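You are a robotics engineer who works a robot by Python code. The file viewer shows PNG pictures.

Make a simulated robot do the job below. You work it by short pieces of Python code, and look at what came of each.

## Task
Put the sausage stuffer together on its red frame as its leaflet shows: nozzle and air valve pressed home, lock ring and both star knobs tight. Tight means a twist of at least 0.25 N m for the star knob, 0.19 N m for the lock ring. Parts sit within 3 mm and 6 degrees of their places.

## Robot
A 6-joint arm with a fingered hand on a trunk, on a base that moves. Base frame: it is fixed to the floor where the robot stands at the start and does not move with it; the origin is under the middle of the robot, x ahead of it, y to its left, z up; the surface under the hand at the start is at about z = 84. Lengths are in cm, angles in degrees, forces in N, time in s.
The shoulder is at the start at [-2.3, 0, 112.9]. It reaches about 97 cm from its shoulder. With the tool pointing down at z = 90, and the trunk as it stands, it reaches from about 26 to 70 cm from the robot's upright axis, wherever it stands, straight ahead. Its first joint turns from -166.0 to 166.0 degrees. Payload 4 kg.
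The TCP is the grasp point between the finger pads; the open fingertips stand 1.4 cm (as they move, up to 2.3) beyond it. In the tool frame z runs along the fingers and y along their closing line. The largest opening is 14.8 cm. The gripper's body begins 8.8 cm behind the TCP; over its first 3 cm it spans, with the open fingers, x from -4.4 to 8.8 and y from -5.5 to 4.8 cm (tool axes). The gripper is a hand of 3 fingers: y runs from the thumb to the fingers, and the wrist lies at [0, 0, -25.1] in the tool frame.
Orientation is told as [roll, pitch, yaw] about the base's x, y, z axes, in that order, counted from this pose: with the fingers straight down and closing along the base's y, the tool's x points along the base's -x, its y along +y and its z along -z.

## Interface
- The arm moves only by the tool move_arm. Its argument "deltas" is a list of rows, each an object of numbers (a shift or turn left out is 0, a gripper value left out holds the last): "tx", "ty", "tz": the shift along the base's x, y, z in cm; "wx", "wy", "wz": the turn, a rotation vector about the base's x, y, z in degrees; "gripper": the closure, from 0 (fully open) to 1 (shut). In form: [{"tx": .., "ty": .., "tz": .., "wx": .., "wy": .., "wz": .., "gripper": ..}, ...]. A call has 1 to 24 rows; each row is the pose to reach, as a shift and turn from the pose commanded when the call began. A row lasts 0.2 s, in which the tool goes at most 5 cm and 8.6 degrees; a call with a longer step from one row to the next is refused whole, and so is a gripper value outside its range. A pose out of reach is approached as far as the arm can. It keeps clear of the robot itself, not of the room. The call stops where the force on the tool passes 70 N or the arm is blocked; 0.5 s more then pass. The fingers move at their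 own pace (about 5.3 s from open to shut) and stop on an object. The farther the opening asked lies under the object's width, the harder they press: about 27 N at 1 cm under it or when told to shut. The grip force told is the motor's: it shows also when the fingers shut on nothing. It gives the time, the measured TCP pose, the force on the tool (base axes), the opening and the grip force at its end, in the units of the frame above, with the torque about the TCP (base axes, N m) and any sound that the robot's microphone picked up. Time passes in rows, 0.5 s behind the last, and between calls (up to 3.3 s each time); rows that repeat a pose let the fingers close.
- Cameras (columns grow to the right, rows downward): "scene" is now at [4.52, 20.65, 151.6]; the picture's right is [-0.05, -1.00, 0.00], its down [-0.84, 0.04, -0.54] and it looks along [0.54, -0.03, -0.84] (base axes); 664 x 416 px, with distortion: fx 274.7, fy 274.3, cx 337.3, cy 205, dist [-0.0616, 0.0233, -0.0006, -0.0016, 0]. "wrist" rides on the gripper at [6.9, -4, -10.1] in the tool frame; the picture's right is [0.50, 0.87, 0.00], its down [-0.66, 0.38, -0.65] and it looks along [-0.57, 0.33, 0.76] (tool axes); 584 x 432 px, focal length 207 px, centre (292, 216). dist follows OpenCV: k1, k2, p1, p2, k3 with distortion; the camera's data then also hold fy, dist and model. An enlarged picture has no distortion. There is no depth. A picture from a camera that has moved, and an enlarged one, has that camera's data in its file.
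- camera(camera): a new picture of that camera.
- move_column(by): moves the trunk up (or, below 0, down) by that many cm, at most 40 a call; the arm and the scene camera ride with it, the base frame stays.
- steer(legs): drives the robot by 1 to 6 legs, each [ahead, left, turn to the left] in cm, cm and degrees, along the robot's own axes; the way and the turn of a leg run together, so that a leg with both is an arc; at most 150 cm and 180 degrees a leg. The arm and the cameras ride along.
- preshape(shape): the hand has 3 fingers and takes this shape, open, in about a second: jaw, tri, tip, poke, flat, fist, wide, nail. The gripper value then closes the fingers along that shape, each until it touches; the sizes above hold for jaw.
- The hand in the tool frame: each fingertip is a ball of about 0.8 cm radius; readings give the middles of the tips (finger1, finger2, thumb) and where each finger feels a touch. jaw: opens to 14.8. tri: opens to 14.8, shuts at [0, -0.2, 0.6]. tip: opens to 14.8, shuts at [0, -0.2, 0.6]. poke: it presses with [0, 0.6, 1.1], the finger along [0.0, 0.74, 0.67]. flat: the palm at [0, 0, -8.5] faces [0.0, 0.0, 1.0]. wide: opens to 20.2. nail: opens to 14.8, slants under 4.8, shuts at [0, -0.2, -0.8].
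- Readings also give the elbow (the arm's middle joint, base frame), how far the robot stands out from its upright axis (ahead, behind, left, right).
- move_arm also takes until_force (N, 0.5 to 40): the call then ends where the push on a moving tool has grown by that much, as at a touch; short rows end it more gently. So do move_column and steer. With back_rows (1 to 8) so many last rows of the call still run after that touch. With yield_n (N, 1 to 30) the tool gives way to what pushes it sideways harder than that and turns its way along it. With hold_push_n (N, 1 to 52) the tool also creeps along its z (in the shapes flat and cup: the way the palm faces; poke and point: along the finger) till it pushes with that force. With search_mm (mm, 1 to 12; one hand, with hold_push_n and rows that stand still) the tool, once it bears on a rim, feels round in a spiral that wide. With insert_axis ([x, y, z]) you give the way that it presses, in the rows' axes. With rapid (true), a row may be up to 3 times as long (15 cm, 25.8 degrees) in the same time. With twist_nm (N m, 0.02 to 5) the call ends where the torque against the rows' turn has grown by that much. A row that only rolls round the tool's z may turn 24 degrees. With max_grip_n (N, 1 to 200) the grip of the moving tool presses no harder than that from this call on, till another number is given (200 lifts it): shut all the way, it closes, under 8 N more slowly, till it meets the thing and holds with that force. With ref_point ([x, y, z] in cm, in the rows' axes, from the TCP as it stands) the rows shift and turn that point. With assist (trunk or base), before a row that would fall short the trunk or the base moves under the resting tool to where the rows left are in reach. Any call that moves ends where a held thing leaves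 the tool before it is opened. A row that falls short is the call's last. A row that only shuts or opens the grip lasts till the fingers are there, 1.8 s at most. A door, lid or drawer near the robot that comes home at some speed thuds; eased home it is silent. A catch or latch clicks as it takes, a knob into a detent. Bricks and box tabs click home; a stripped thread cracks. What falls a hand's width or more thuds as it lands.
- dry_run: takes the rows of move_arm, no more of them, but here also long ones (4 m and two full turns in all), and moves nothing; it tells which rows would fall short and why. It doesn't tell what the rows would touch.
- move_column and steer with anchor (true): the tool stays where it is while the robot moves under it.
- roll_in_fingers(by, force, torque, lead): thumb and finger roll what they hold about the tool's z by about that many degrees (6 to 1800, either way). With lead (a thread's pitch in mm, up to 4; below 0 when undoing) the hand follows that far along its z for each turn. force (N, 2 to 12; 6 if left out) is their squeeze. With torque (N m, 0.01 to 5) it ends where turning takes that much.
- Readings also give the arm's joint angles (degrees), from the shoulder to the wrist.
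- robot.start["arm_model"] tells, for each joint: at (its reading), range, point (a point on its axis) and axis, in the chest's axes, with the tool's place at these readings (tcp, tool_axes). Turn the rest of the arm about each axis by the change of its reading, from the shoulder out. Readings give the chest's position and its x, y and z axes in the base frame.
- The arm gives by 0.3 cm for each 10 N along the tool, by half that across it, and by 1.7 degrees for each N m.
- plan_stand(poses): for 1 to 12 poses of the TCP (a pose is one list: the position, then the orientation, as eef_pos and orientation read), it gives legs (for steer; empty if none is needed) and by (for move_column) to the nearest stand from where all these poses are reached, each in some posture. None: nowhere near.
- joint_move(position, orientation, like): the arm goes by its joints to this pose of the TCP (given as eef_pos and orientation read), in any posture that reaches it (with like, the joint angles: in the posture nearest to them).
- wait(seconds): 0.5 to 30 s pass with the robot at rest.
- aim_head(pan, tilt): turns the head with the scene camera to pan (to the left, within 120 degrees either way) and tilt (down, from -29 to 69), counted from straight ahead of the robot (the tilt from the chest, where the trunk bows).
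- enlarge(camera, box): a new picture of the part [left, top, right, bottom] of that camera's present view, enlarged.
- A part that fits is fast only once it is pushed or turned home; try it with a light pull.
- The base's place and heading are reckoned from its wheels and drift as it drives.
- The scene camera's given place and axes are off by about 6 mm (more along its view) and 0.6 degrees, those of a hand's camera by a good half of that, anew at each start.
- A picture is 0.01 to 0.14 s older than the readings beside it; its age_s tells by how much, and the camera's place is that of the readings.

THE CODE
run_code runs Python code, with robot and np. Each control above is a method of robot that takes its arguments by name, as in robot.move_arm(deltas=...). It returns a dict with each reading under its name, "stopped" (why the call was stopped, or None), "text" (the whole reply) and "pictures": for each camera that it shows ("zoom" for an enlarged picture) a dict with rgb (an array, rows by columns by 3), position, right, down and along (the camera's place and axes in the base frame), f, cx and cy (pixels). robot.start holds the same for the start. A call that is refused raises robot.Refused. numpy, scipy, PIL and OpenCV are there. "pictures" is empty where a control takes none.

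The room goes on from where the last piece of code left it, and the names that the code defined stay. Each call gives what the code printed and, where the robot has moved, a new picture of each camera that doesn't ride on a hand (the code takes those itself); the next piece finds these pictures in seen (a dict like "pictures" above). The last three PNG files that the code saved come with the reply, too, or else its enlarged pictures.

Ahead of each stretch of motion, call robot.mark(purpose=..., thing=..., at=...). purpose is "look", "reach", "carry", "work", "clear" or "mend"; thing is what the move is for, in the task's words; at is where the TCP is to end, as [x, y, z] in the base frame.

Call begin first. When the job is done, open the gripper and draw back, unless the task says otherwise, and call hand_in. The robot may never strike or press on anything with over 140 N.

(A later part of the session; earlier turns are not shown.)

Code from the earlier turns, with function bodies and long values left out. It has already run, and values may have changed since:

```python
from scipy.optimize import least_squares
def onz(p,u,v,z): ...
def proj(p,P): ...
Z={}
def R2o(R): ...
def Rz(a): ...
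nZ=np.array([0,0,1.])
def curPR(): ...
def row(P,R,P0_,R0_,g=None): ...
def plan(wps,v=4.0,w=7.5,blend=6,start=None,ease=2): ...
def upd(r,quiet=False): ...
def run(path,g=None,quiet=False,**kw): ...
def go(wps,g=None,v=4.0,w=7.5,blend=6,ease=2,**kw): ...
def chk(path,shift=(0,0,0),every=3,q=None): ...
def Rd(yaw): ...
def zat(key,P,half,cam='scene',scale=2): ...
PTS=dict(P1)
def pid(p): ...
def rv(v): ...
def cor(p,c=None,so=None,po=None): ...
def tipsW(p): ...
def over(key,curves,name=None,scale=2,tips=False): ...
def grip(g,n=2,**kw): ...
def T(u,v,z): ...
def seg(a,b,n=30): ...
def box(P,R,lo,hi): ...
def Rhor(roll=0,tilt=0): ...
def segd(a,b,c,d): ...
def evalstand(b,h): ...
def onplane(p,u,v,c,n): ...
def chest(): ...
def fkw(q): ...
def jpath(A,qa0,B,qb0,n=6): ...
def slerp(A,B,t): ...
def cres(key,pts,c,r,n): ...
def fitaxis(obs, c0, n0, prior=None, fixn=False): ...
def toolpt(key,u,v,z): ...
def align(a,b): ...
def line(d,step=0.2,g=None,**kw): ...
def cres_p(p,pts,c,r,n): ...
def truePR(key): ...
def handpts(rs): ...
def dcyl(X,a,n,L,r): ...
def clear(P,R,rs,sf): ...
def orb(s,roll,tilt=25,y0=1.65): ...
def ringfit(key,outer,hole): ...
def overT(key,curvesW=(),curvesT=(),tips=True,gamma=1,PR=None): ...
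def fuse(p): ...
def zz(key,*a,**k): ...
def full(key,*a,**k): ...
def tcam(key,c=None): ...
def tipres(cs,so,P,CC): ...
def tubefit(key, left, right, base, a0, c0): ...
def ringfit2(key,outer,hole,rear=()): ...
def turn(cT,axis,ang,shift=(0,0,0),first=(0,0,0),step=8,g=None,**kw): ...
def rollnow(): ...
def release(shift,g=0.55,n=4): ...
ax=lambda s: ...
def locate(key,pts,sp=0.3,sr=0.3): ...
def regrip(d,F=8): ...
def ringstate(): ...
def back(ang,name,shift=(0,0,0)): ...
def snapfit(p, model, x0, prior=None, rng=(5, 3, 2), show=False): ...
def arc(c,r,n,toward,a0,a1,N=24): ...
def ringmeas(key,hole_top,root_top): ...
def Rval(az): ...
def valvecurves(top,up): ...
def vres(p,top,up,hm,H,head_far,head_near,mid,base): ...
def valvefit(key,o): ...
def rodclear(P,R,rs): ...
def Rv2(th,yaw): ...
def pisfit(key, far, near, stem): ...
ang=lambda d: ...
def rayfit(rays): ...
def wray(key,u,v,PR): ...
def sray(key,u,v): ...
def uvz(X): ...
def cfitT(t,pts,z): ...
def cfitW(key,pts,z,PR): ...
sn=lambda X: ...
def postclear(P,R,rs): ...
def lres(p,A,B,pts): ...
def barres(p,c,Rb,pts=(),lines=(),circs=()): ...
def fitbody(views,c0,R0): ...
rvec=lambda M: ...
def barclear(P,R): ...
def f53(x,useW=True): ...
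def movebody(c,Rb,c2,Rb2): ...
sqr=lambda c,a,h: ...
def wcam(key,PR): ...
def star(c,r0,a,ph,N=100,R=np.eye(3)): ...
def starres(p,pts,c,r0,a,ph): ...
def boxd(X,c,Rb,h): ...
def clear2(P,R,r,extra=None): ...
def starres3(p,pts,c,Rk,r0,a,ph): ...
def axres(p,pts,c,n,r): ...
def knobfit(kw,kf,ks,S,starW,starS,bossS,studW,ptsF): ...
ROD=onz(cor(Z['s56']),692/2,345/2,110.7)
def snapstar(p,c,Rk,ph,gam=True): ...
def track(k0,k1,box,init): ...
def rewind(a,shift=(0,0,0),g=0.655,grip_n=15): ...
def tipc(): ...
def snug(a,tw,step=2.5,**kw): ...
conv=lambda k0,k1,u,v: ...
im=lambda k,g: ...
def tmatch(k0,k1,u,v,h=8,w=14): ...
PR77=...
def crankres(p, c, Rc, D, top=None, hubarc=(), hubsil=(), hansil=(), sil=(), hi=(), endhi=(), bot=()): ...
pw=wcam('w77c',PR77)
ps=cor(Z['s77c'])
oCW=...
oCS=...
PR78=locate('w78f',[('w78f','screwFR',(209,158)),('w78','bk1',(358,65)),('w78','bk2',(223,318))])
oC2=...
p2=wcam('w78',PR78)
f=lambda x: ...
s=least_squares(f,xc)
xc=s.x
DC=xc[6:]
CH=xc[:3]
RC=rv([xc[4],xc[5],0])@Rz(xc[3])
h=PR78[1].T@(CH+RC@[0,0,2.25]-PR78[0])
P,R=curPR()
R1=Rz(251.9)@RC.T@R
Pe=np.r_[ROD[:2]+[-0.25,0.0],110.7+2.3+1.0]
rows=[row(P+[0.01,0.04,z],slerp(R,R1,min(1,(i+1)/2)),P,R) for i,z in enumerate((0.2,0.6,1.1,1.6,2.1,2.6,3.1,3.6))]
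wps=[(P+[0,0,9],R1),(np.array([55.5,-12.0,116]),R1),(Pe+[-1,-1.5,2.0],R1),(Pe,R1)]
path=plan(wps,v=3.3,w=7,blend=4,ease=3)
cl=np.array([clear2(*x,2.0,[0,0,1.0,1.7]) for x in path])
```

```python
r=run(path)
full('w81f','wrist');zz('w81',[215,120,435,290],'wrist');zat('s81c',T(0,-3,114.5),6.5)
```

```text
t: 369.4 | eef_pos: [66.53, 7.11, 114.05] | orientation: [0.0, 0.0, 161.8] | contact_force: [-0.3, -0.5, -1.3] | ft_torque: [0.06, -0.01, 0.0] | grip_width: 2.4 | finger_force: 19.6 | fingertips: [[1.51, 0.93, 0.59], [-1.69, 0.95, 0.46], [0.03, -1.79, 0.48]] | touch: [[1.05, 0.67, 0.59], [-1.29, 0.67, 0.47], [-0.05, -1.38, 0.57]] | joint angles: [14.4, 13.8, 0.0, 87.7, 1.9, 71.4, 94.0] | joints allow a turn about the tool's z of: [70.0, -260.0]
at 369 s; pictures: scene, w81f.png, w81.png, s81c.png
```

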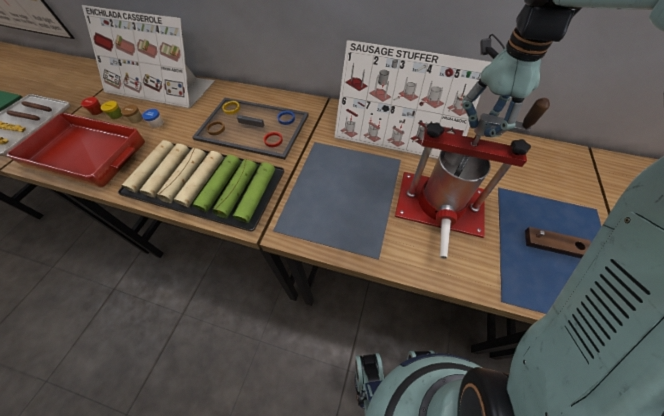

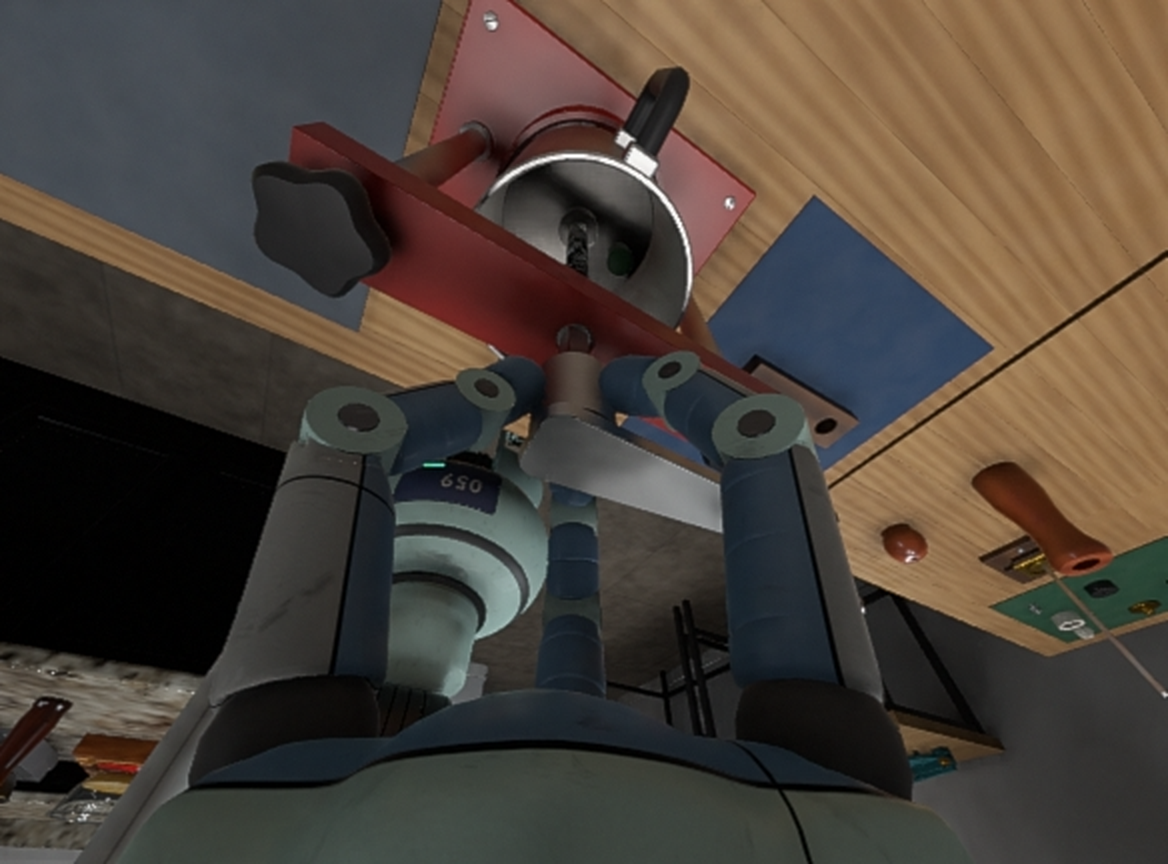

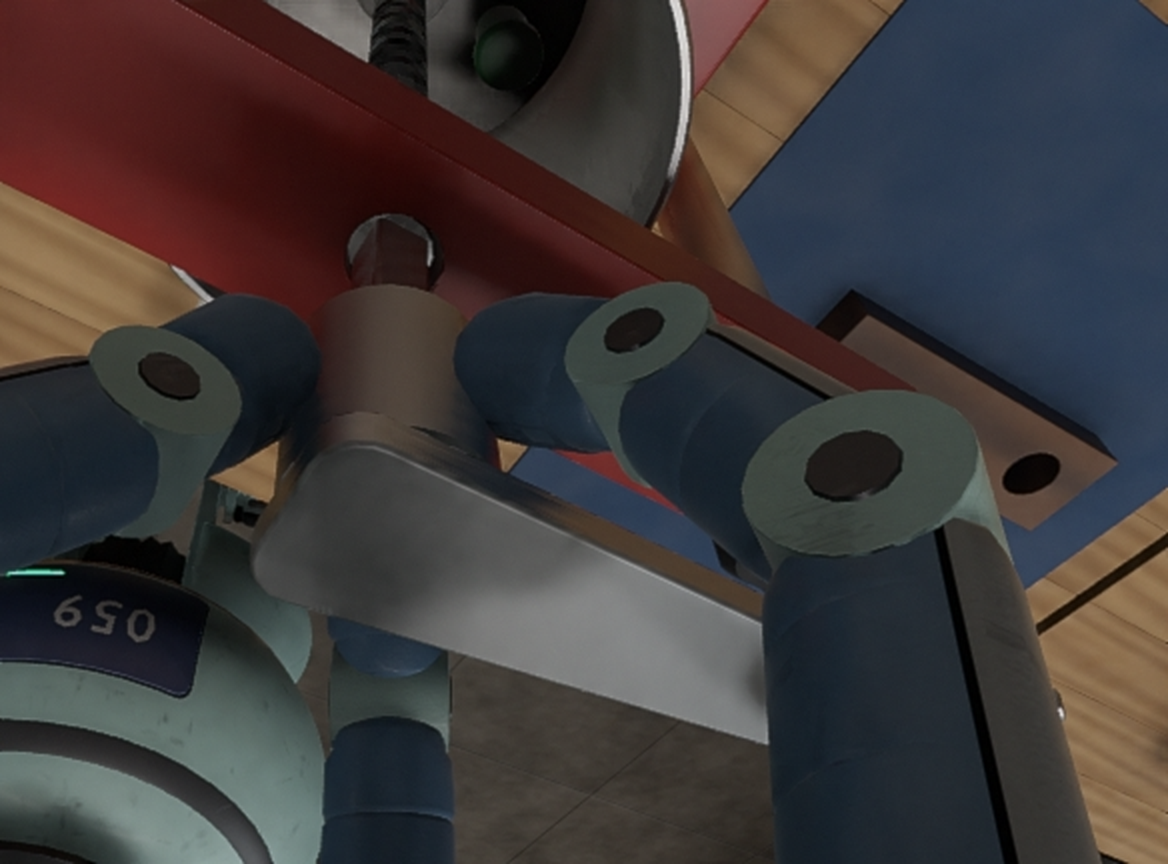

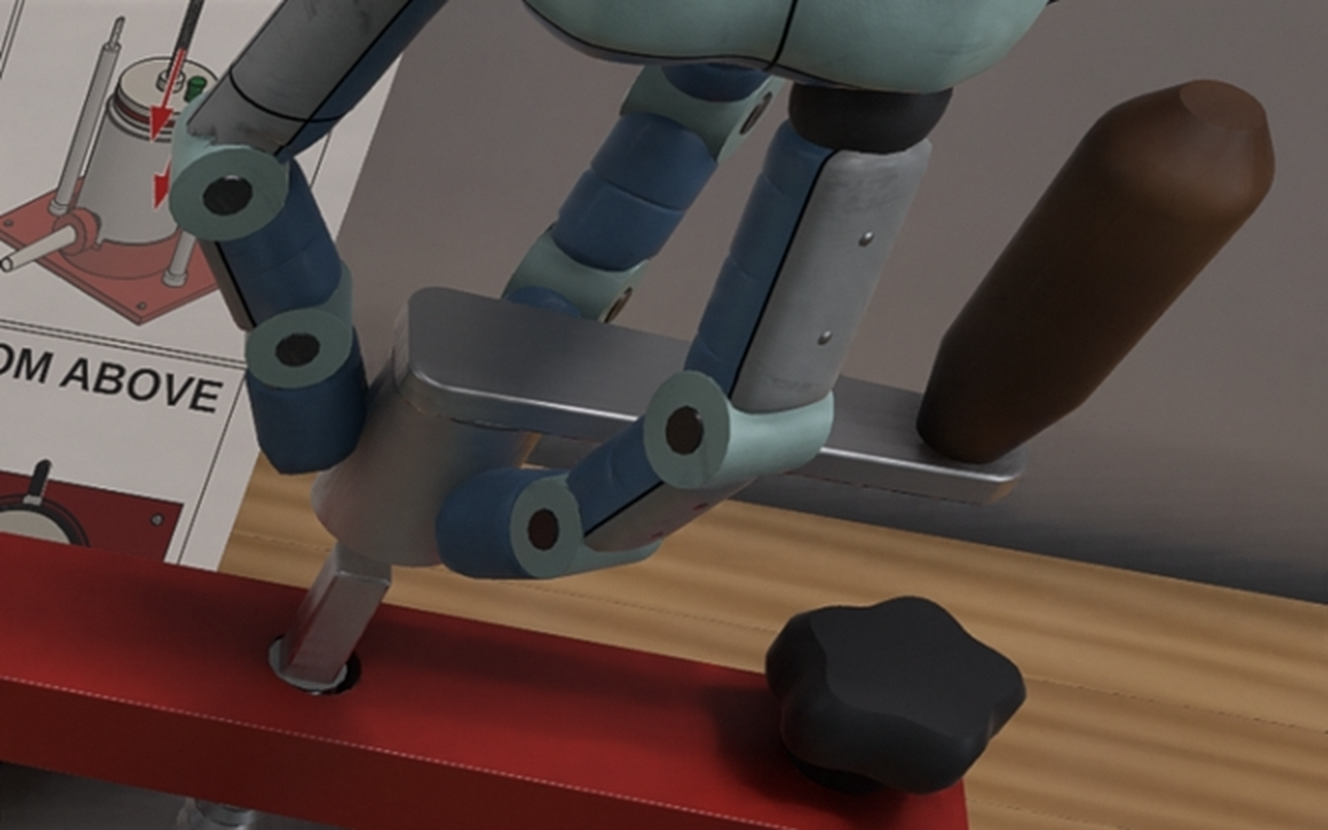

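```python
zz('w81z',[250,150,330,215],'wrist');zat('s81z',T(0,0,111),3.6)
```

```text
at 369 s; pictures: w81z.png, s81z.png
```

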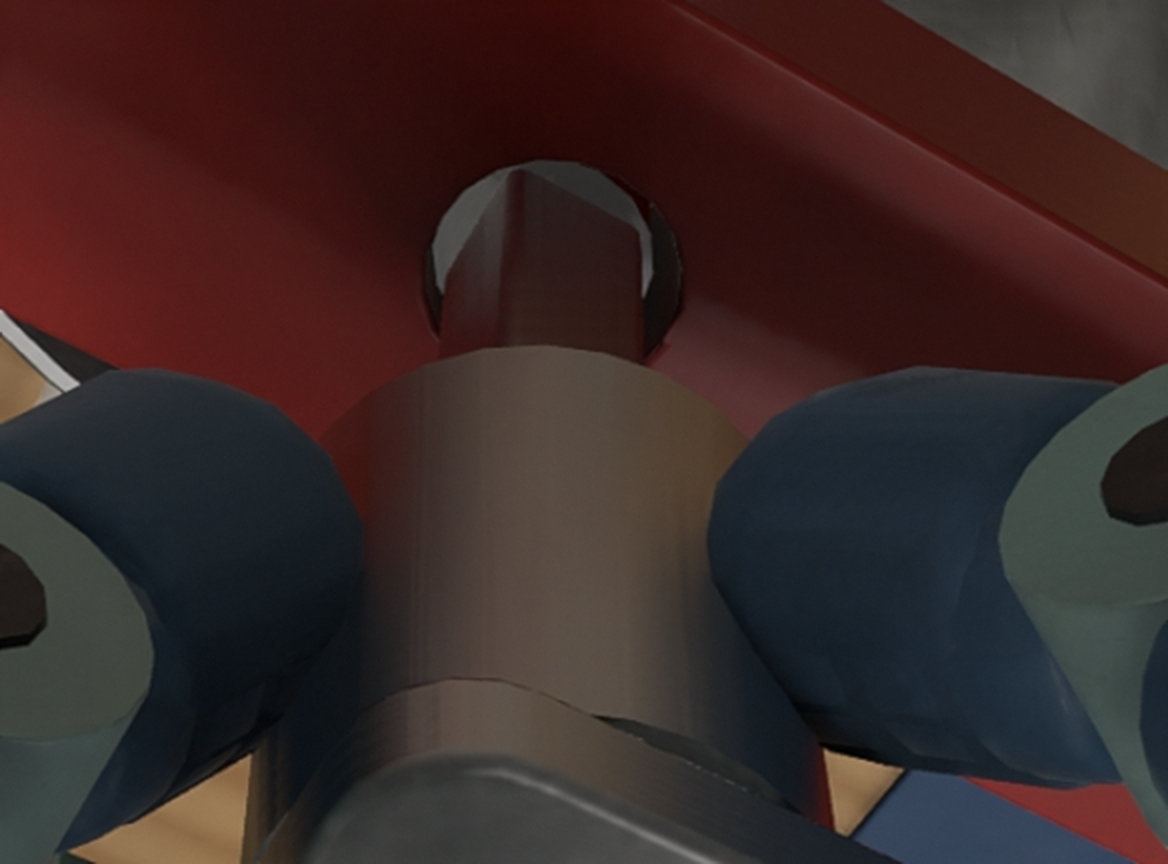

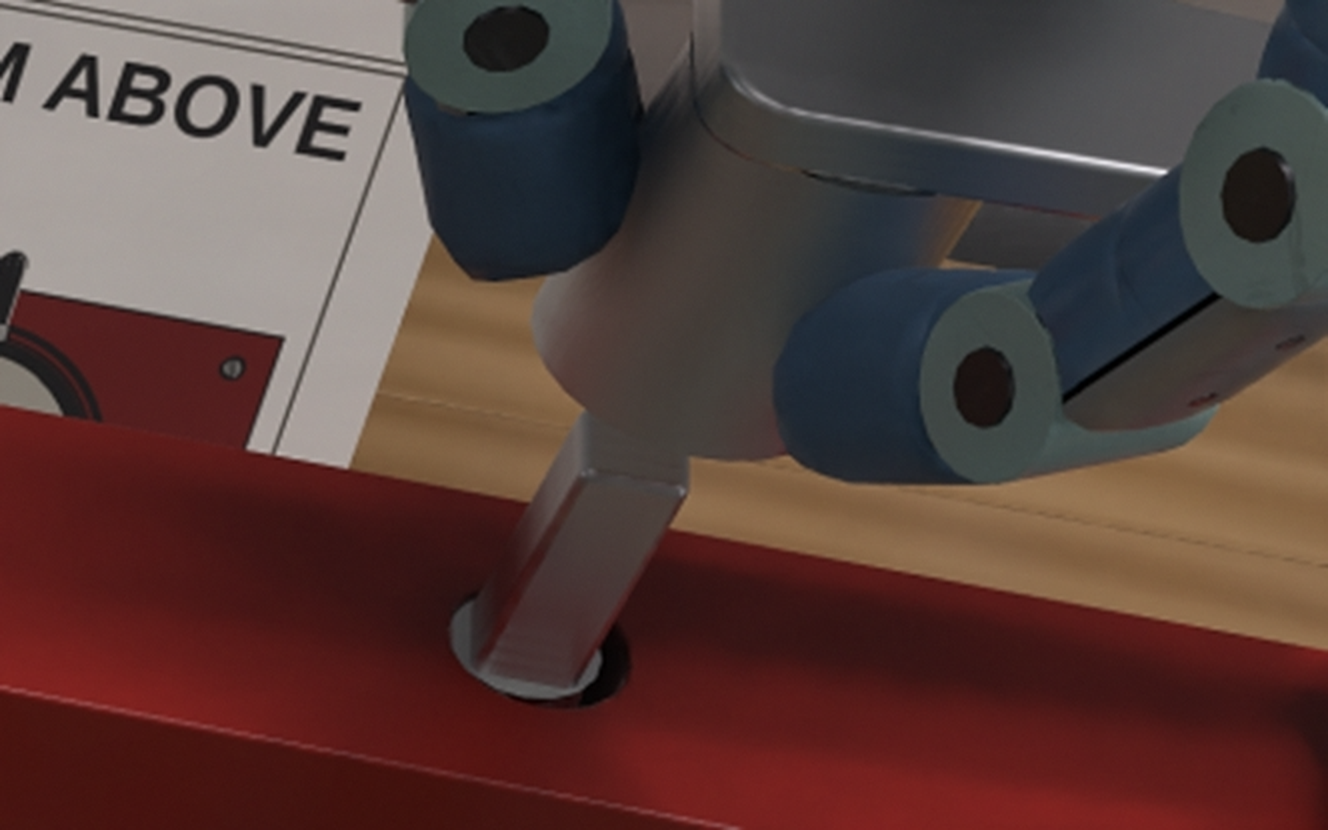

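```python
def crankfit(kf,kw,kz,ks,ksz,ptsF,oW,oWz,oS,oSz,rodW,rodS):
    P,R=Z[kf]['eef'];ps,psz=cor(Z[ks]),cor(Z[ksz])
    def f(x):
        PR=(P+x[6:9],rv(x[9:12])@R);c=x[:3];Rc=rv([x[4],x[5],0])@Rz(x[3]);pz=wcam(kz,PR);pf=wcam(kf,PR);rc=x[12:15]
        return np.concatenate([crankres(wcam(kw,PR),c,Rc,DC,**oW)/1.2,crankres(pz,c,Rc,DC,**oWz)/1.5,crankres(ps,c,Rc,DC,**oS)/1.2,crankres(psz,c,Rc,DC,**oSz)/1.2,cres_p(pz,rodW,rc,.7,nZ)/1.5,cres_p(psz,rodS,rc,.7,nZ)/1.2]+[(proj(pf,X)[0]-np.array(uv)/2)/.6 for X,uv in ptsF]+[x[6:9]/.3,x[9:12]/.3,(rc-[ROD[0],ROD[1],108.3])/.05])
    s=least_squares(f,np.r_[P-[0,0,2.3],252,0,0,np.zeros(6),ROD[:2],108.3]);x=s.x;sd=np.sqrt(np.diag(np.linalg.inv(s.jac.T@s.jac)));print(np.round(s.fun,1));print(x,'sd',sd[:6]);print('hub bottom - rod',x[:2]-x[12:14],x[2]-110.7)
    return x
ptsF=[(PTS['screwBL'],(490,21)),(PTS['screwBR'],(730,203)),(PTS['matR_BL'],(813,195)),(PTS['matR_BR'],(992,349)),(PTS['matL_FR'],(360,332))]
oW81=dict(sil=[(-1,[(290,603),(765,745)])],hi=[(1,[(395,452),(760,622)])],bot=[(1,[(520,483),(755,592)])])
oWz81=dict(hubarc=[(330,428),(385,383),(460,353),(540,345),(620,358),(690,388),(740,430)],hubsil=[(250,770),(245,850),(825,770),(833,822)])
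oS81=dict(top=(1223,104),hansil=[(1090,130),(960,315),(1255,210),(1095,392)],sil=[(1,[(460,290),(690,341),(915,392)])],hi=[(-1,[(455,390),(635,419),(825,450),(990,477)])],bot=[(-1,[(550,438),(800,474),(985,501)])])
oSz81=dict(hubarc=[(533,330),(548,372),(580,405),(695,457),(745,461),(785,456)],hubsil=[(545,282),(660,88),(950,255),(978,210)])
rodS=[(450,635),(462,664),(495,690),(545,699),(585,686),(601,660)]
x81=crankfit('w81f','w81','w81z','s81c','s81z',ptsF,oW81,oWz81,oS81,oSz81,[(433,262),(440,215),(470,182),(520,164),(580,164),(620,187),(648,230),(652,270)],rodS)
pq=wcam('w77q',PR77);cw=np.array([onz(pq,u/2,v/2,110.68) for u,v in [(188,548),(428,582),(487,764),(250,730)]]);print('square',[round(ang(cw[(i+1)%4]-cw[i])%90,1) for i in range(4)])
```

```text
[-0.1  0.2 -0.1 -0.2  1.4 -0.1 -0.   0.4  0.4  0.1 -0.3  0.  -0.1  0.8 -0.2  0.5  0.7  0.5  0.6  0.6 -2.6 -0.1 -2.4 -0.3 -0.2  0.4 -0.5 -0.1  0.4  0.9  1.5
  0.1 -0.8 -0.1  0.5 -0.2 -0.5 -0.4  0.1  0.4  0.2  1.2  0.7 -0.   0.8  0.  -1.3  0.3  0.4  0.2  0.1 -0.6  0.1  1.   0.2 -0.6 -0.2  0.5 -0.  -0.3  0.2  0.6
  0.3  0.9 -0.2 -2.   0.2  1.1  0.4 -0.1 -0.3 -0.  -0.1 -1.1  0.3 -1. ]
[ 66.59    7.196 111.817 252.827   1.929  -0.66    0.337   0.114  -0.022  -0.094  -0.009  -0.043  66.545   7.211 108.249] sd [0.03  0.023 0.028 0.228 0.185 0.253]
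hub bottom - rod [ 0.045 -0.015] 1.1169425300364395
square [np.float64(73.8), np.float64(71.4), np.float64(73.2), np.float64(69.7)]
at 369 s; pictures: none, as the robot has not moved
```

```python
x=x81;P,R=curPR();c=x[:3]-x[6:9];Rc=rv([x[4],x[5],0])@Rz(x[3])
r=go([movebody(c,Rc,c+[-0.045,0.015,-0.82],Rz(252.0))],v=0.35,ease=1)
full('w82f','wrist',0);zz('w82',[215,120,435,290],'wrist');zat('s82c',T(0,-3,114),6.5);zz('w82z',[250,150,330,215],'wrist');zat('s82z',T(0,0,111),3.6)
```

```text
t: 370.3 | eef_pos: [66.48, 7.12, 113.07] | orientation: [1.7, 0.1, 160.9] | contact_force: [-1.2, -0.6, -0.8] | ft_torque: [0.05, -0.01, 0.0] | grip_width: 2.4 | finger_force: 20.2 | fingertips: [[1.51, 0.93, 0.59], [-1.69, 0.95, 0.46], [0.03, -1.79, 0.48]] | touch: [[1.1, 0.7, 0.56], [-1.32, 0.68, 0.41], [-0.11, -1.4, 0.52]] | joint angles: [13.4, 14.1, 0.0, 88.7, -0.1, 70.1, 96.4] | joints allow a turn about the tool's z of: [70.0, -270.0]
at 370 s; pictures: scene, s82c.png, w82z.png, s82z.png
```

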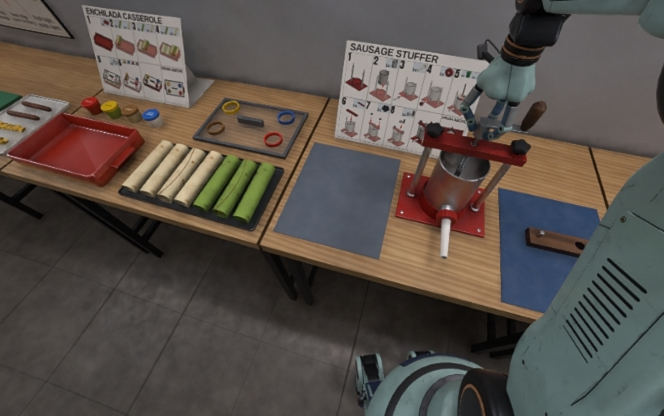

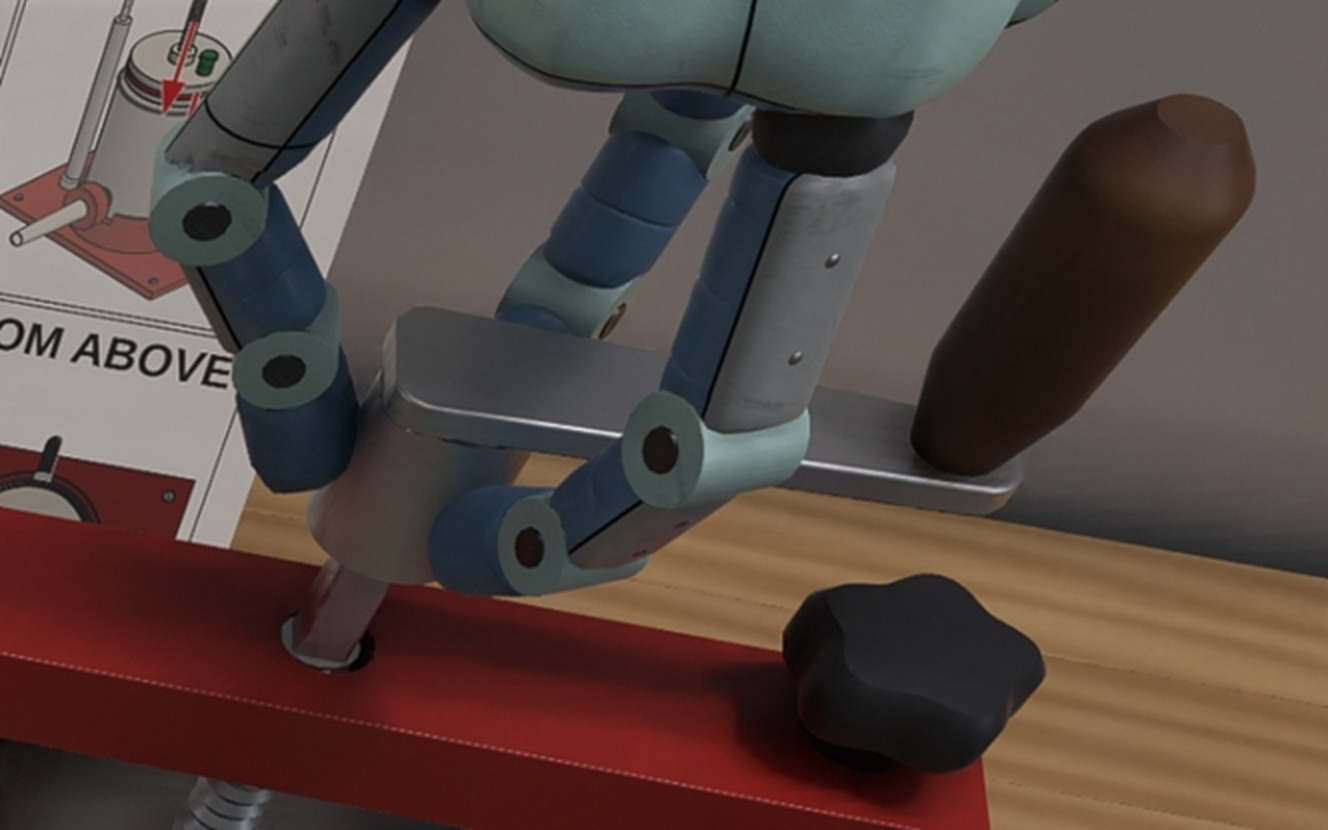

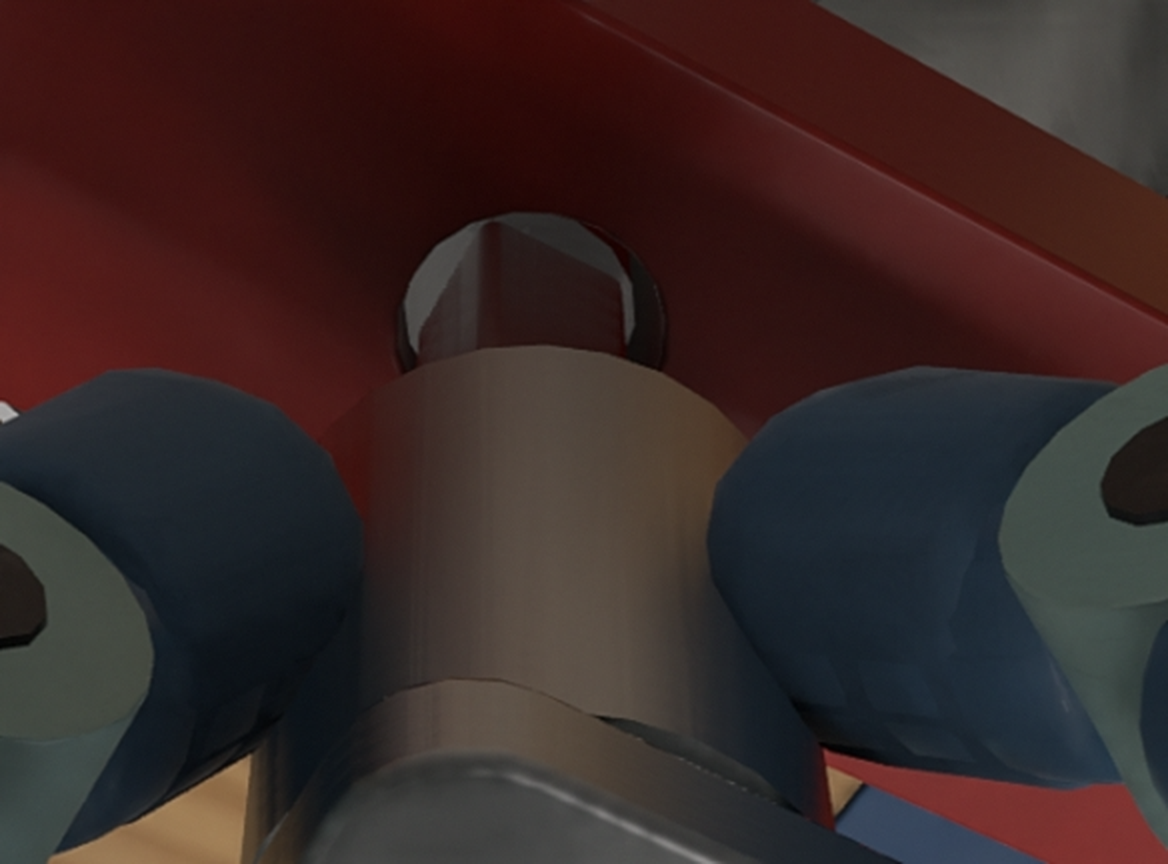

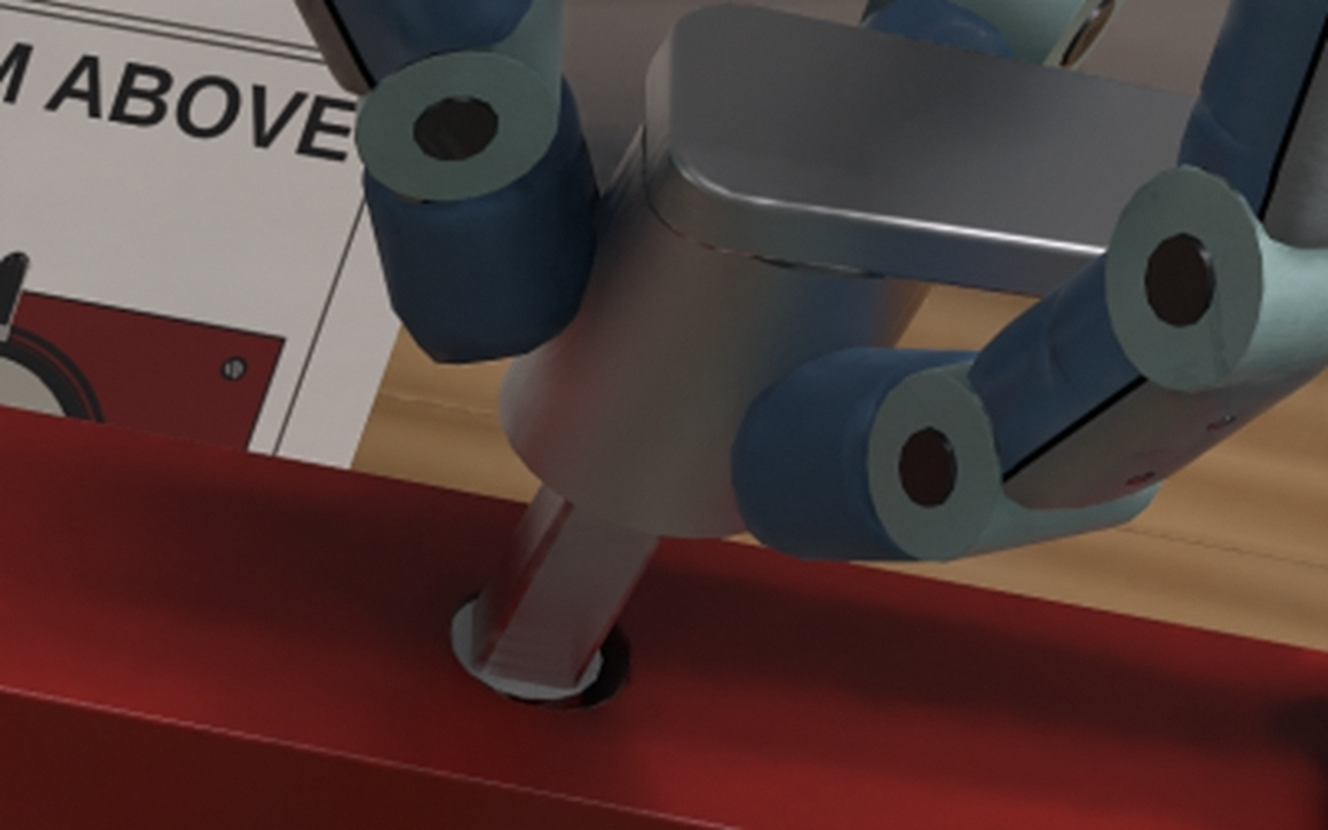

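```python
ff=[(X,tmatch('w81f','w82f',*uv,h=7,w=16)) for X,uv in ptsF[1:]]
oS82=dict(top=(1199,118),hansil=[(1068,150),(945,335),(1238,222),(1085,403)],sil=[(1,[(450,309),(665,352),(910,403)])],hi=[(-1,[(445,410),(620,436),(810,464),(985,488)])],bot=[(-1,[(540,454),(800,488),(975,513)])])
oSz82=dict(hubarc=[(499,410),(512,448),(545,486),(615,525),(690,539),(745,532)],hubsil=[(512,362),(615,170),(897,340),(925,292)])
x82=crankfit('w82f','w82','w82z','s82c','s82z',ff,oW81,oWz81,oS82,oSz82,[(404,310),(416,270),(448,235),(500,215),(560,217),(600,239),(628,280),(634,320)],rodS)
```

```text
[-0.1  0.1 -0.1 -0.3  1.4 -0.1  0.   0.4  0.4  0.  -0.3 -0.  -0.2  0.7 -0.3  0.5  0.7  0.5  0.6 -0.3 -3.1  0.6 -2.4 -0.5 -0.7 -0.2 -0.7 -0.   0.6  0.4  0.6
 -0.5 -0.3 -0.4 -0.2  0.3  0.6  0.5  0.  -0.1  0.5  0.1 -0.3  0.5 -0.  -0.4 -0.7  0.3  0.4 -0.1 -0.1 -0.6  0.1  1.   0.2 -0.6 -0.2 -0.2  0.1  0.4  0.4  1.
 -0.1 -1.5  0.3  1.2  0.4  0.3 -0.6  0.   0.3 -1.4  0.6 -0.8]
[ 66.535   7.153 110.952 252.062   0.136  -0.205   0.35    0.126   0.089  -0.189   0.01    0.084  66.534   7.223 108.26 ] sd [0.03  0.023 0.029 0.232 0.191 0.257]
hub bottom - rod [ 0.001 -0.07 ] 0.2520881516843616
at 370 s; pictures: none, as the robot has not moved
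```

```python
P,R=curPR()
zs=np.r_[0.1,0.22,0.36,0.5,0.7,0.95,1.25,1.55,1.85,2.1,2.3,2.45,2.6,2.75,2.9,3.05,3.2]
r=upd(robot.move_arm(deltas=[{'ty':0.06,'tz':float(-z)} for z in zs],until_force=4.0))
print(curPR()[0]-P)
zz('w83z',[215,120,435,290],'wrist');zat('s83z',T(0,0,111),3.6);zat('s83c',T(0,-3,112),6.5)
```

```text
t: 374.0 | eef_pos: [66.33, 7.21, 110.5] | orientation: [1.7, 0.2, 160.9] | contact_force: [0.9, 0.4, 0.4] | ft_torque: [0.04, 0.0, 0.0] | grip_width: 2.39 | finger_force: 20.0 | fingertips: [[1.51, 0.93, 0.59], [-1.69, 0.95, 0.46], [0.03, -1.79, 0.48]] | touch: [[1.09, 0.72, 0.62], [-1.32, 0.7, 0.42], [-0.08, -1.4, 0.56]] | joint angles: [13.3, 14.9, 0.0, 91.9, -0.1, 66.0, 96.6] | joints allow a turn about the tool's z of: [70.0, -270.0] | stopped in row 16: the force on the tool changed by as much as was asked; the commanded pose now lies on the row's line, as far along as the tool got
[-0.15  0.09 -2.57]
at 374 s; pictures: scene, w83z.png, s83z.png, s83c.png
```

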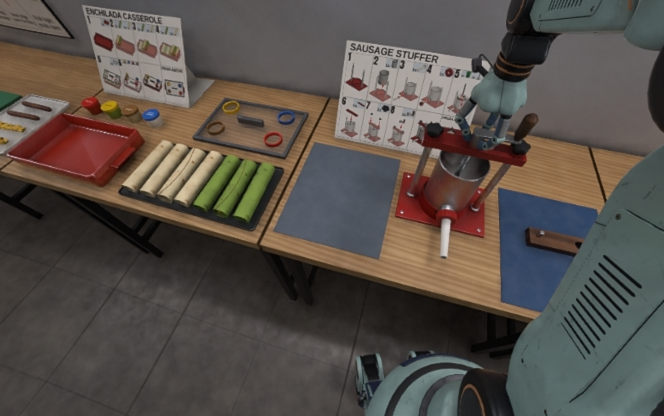

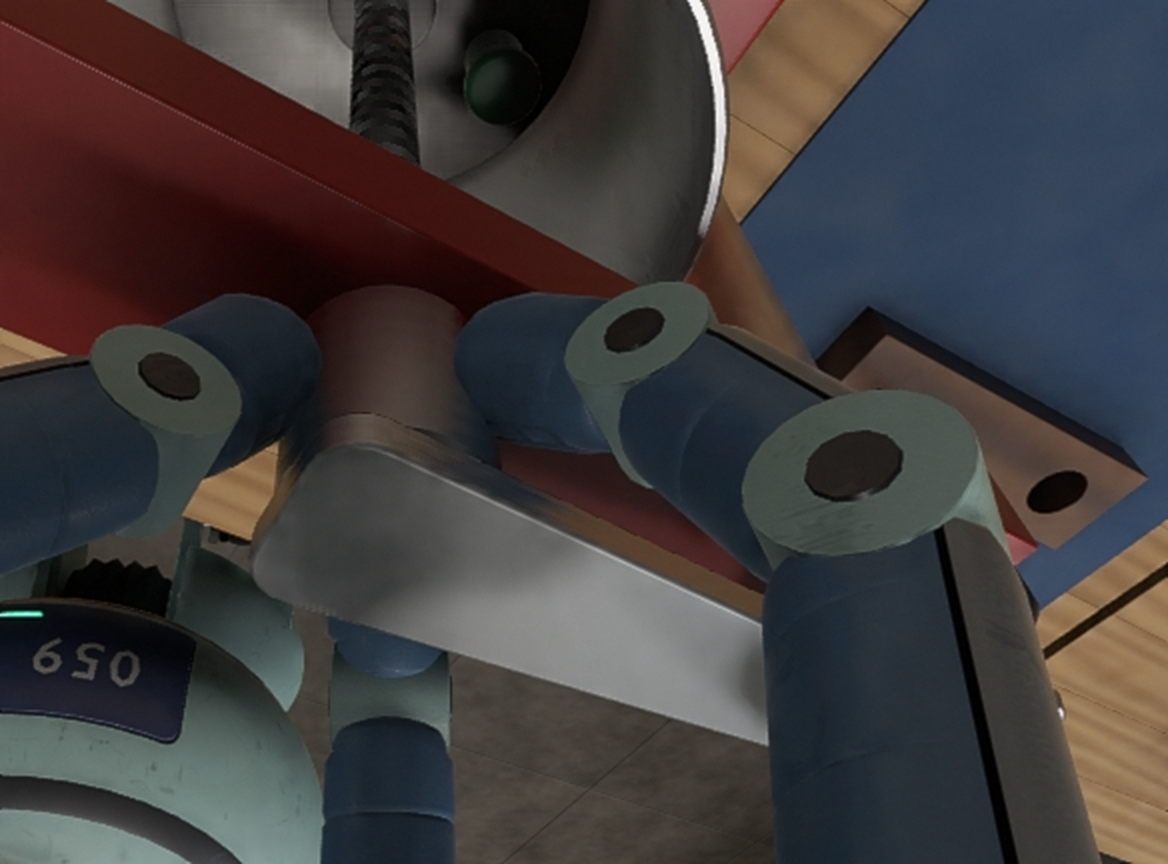

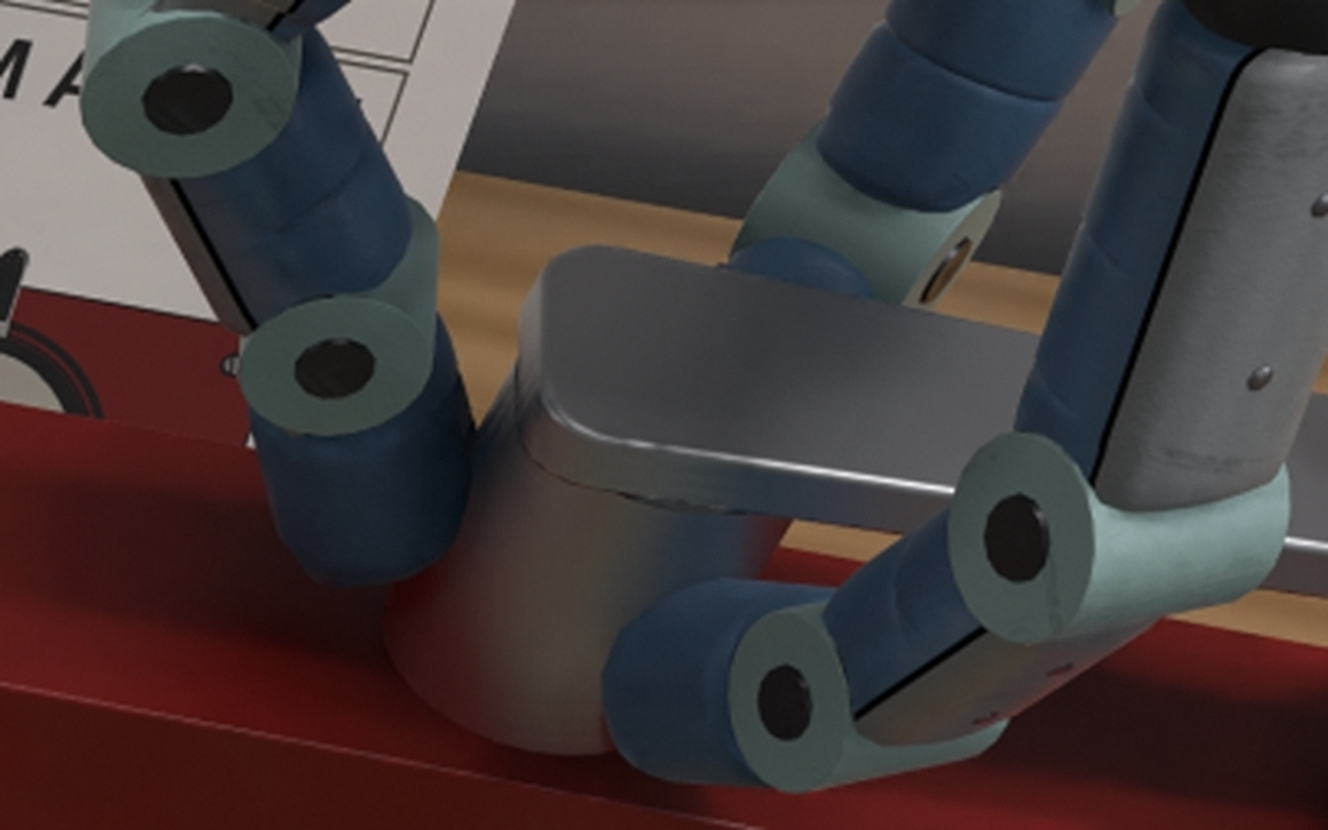

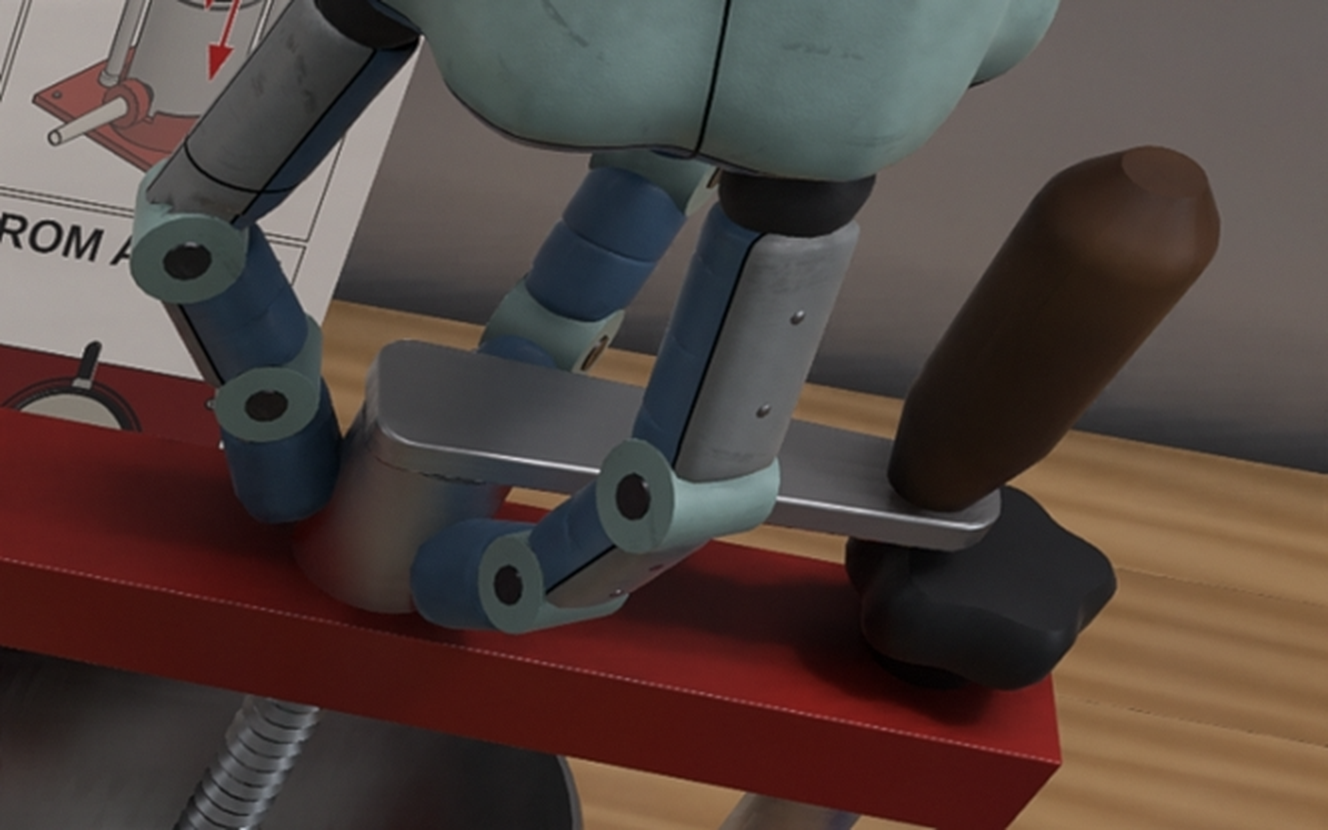

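```python
P,R=curPR();Pe=np.array([53.0,3.0,124.0])
PTS['crankh']=T(0,-7.4,118.1)
wps=[(P+[0,0,11.5],Rd(161)),(Pe,Rd(161))]
path=plan(wps,v=3.0,blend=3,ease=3);chk(path,every=4)
hc=[]
for p_,r_ in path:
    H_=np.vstack([handpts([3.6]*3),[7.3,-4.2,-10.8,2.7],[0,0,-12,5.0]]);hc.append((dcyl(p_+H_[:,:3]@r_.T,T(0,-7.5,111.9),nZ,6.2,1.3)-H_[:,3]).min())
print(np.round(hc,1))
robot.mark(purpose='clear',thing='crank',at=[float(v) for v in Pe])
r=upd(robot.move_arm(deltas=[{'gripper':0.62}]))
if r['grip_width']>5 and min(hc)>1:
    path=plan(wps,v=3.0,blend=3,ease=3)
    r=run(path,[0.62,0.62]+[0.0]*(len(path)-2))
zat('s84',T(-3,0,100),21);zat('s84c',T(0,0,111),9);zat('s84n',T(-10,0,90),8)
```

```text
0 [ 66.3   7.2 111.3] [13. 15.  0. 91.  0. 67. 96.] 0.0
   4 [ 66.1   7.1 120.4] [15. 12.  0. 80.  2. 81. 95.] 0.0
   8 [ 56.8   4.2 123.4] [23. -1.  0. 92.  3. 82. 87.] 0.0
   11 [ 53.   3. 124.] [27. -6.  0. 97.  3. 82. 83.] 0.0
[3.3 4.  4.  4.1 4.3 4.  3.5 4.  5.4 6.8 7.9 8.4]
t: 375.2 | eef_pos: [66.33, 7.07, 110.47] | orientation: [1.8, 0.1, 160.9] | contact_force: [0.4, 0.2, -0.2] | mean force: [0.06, 0.31, 0.59] | ft_torque: [-0.01, -0.01, 0.02] | grip_width: 5.88 | finger_force: 0.1 | fingertips: [[3.25, 1.78, 0.62], [-3.22, 1.8, 0.67], [0.06, -3.59, 0.55]] | joint angles: [13.3, 15.1, 0.0, 91.7, -0.2, 66.1, 96.6] | joints allow a turn about the tool's z of: [70.0, -270.0]
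t: 378.1 | eef_pos: [53.0, 3.28, 124.0] | orientation: [0.2, 0.0, 160.8] | contact_force: [-0.1, -0.2, 0.2] | ft_torque: [-0.01, 0.0, 0.02] | grip_width: 14.66 | finger_force: 0.0 | fingertips: [[6.99, 4.11, 0.58], [-7.14, 4.13, 0.62], [0.06, -8.18, 0.6]] | joint angles: [26.3, -5.8, 0.0, 97.4, 3.1, 81.7, 83.2] | joints allow a turn about the tool's z of: [90.0, -250.0]
at 378 s; pictures: scene, s84.png, s84c.png, s84n.png
```

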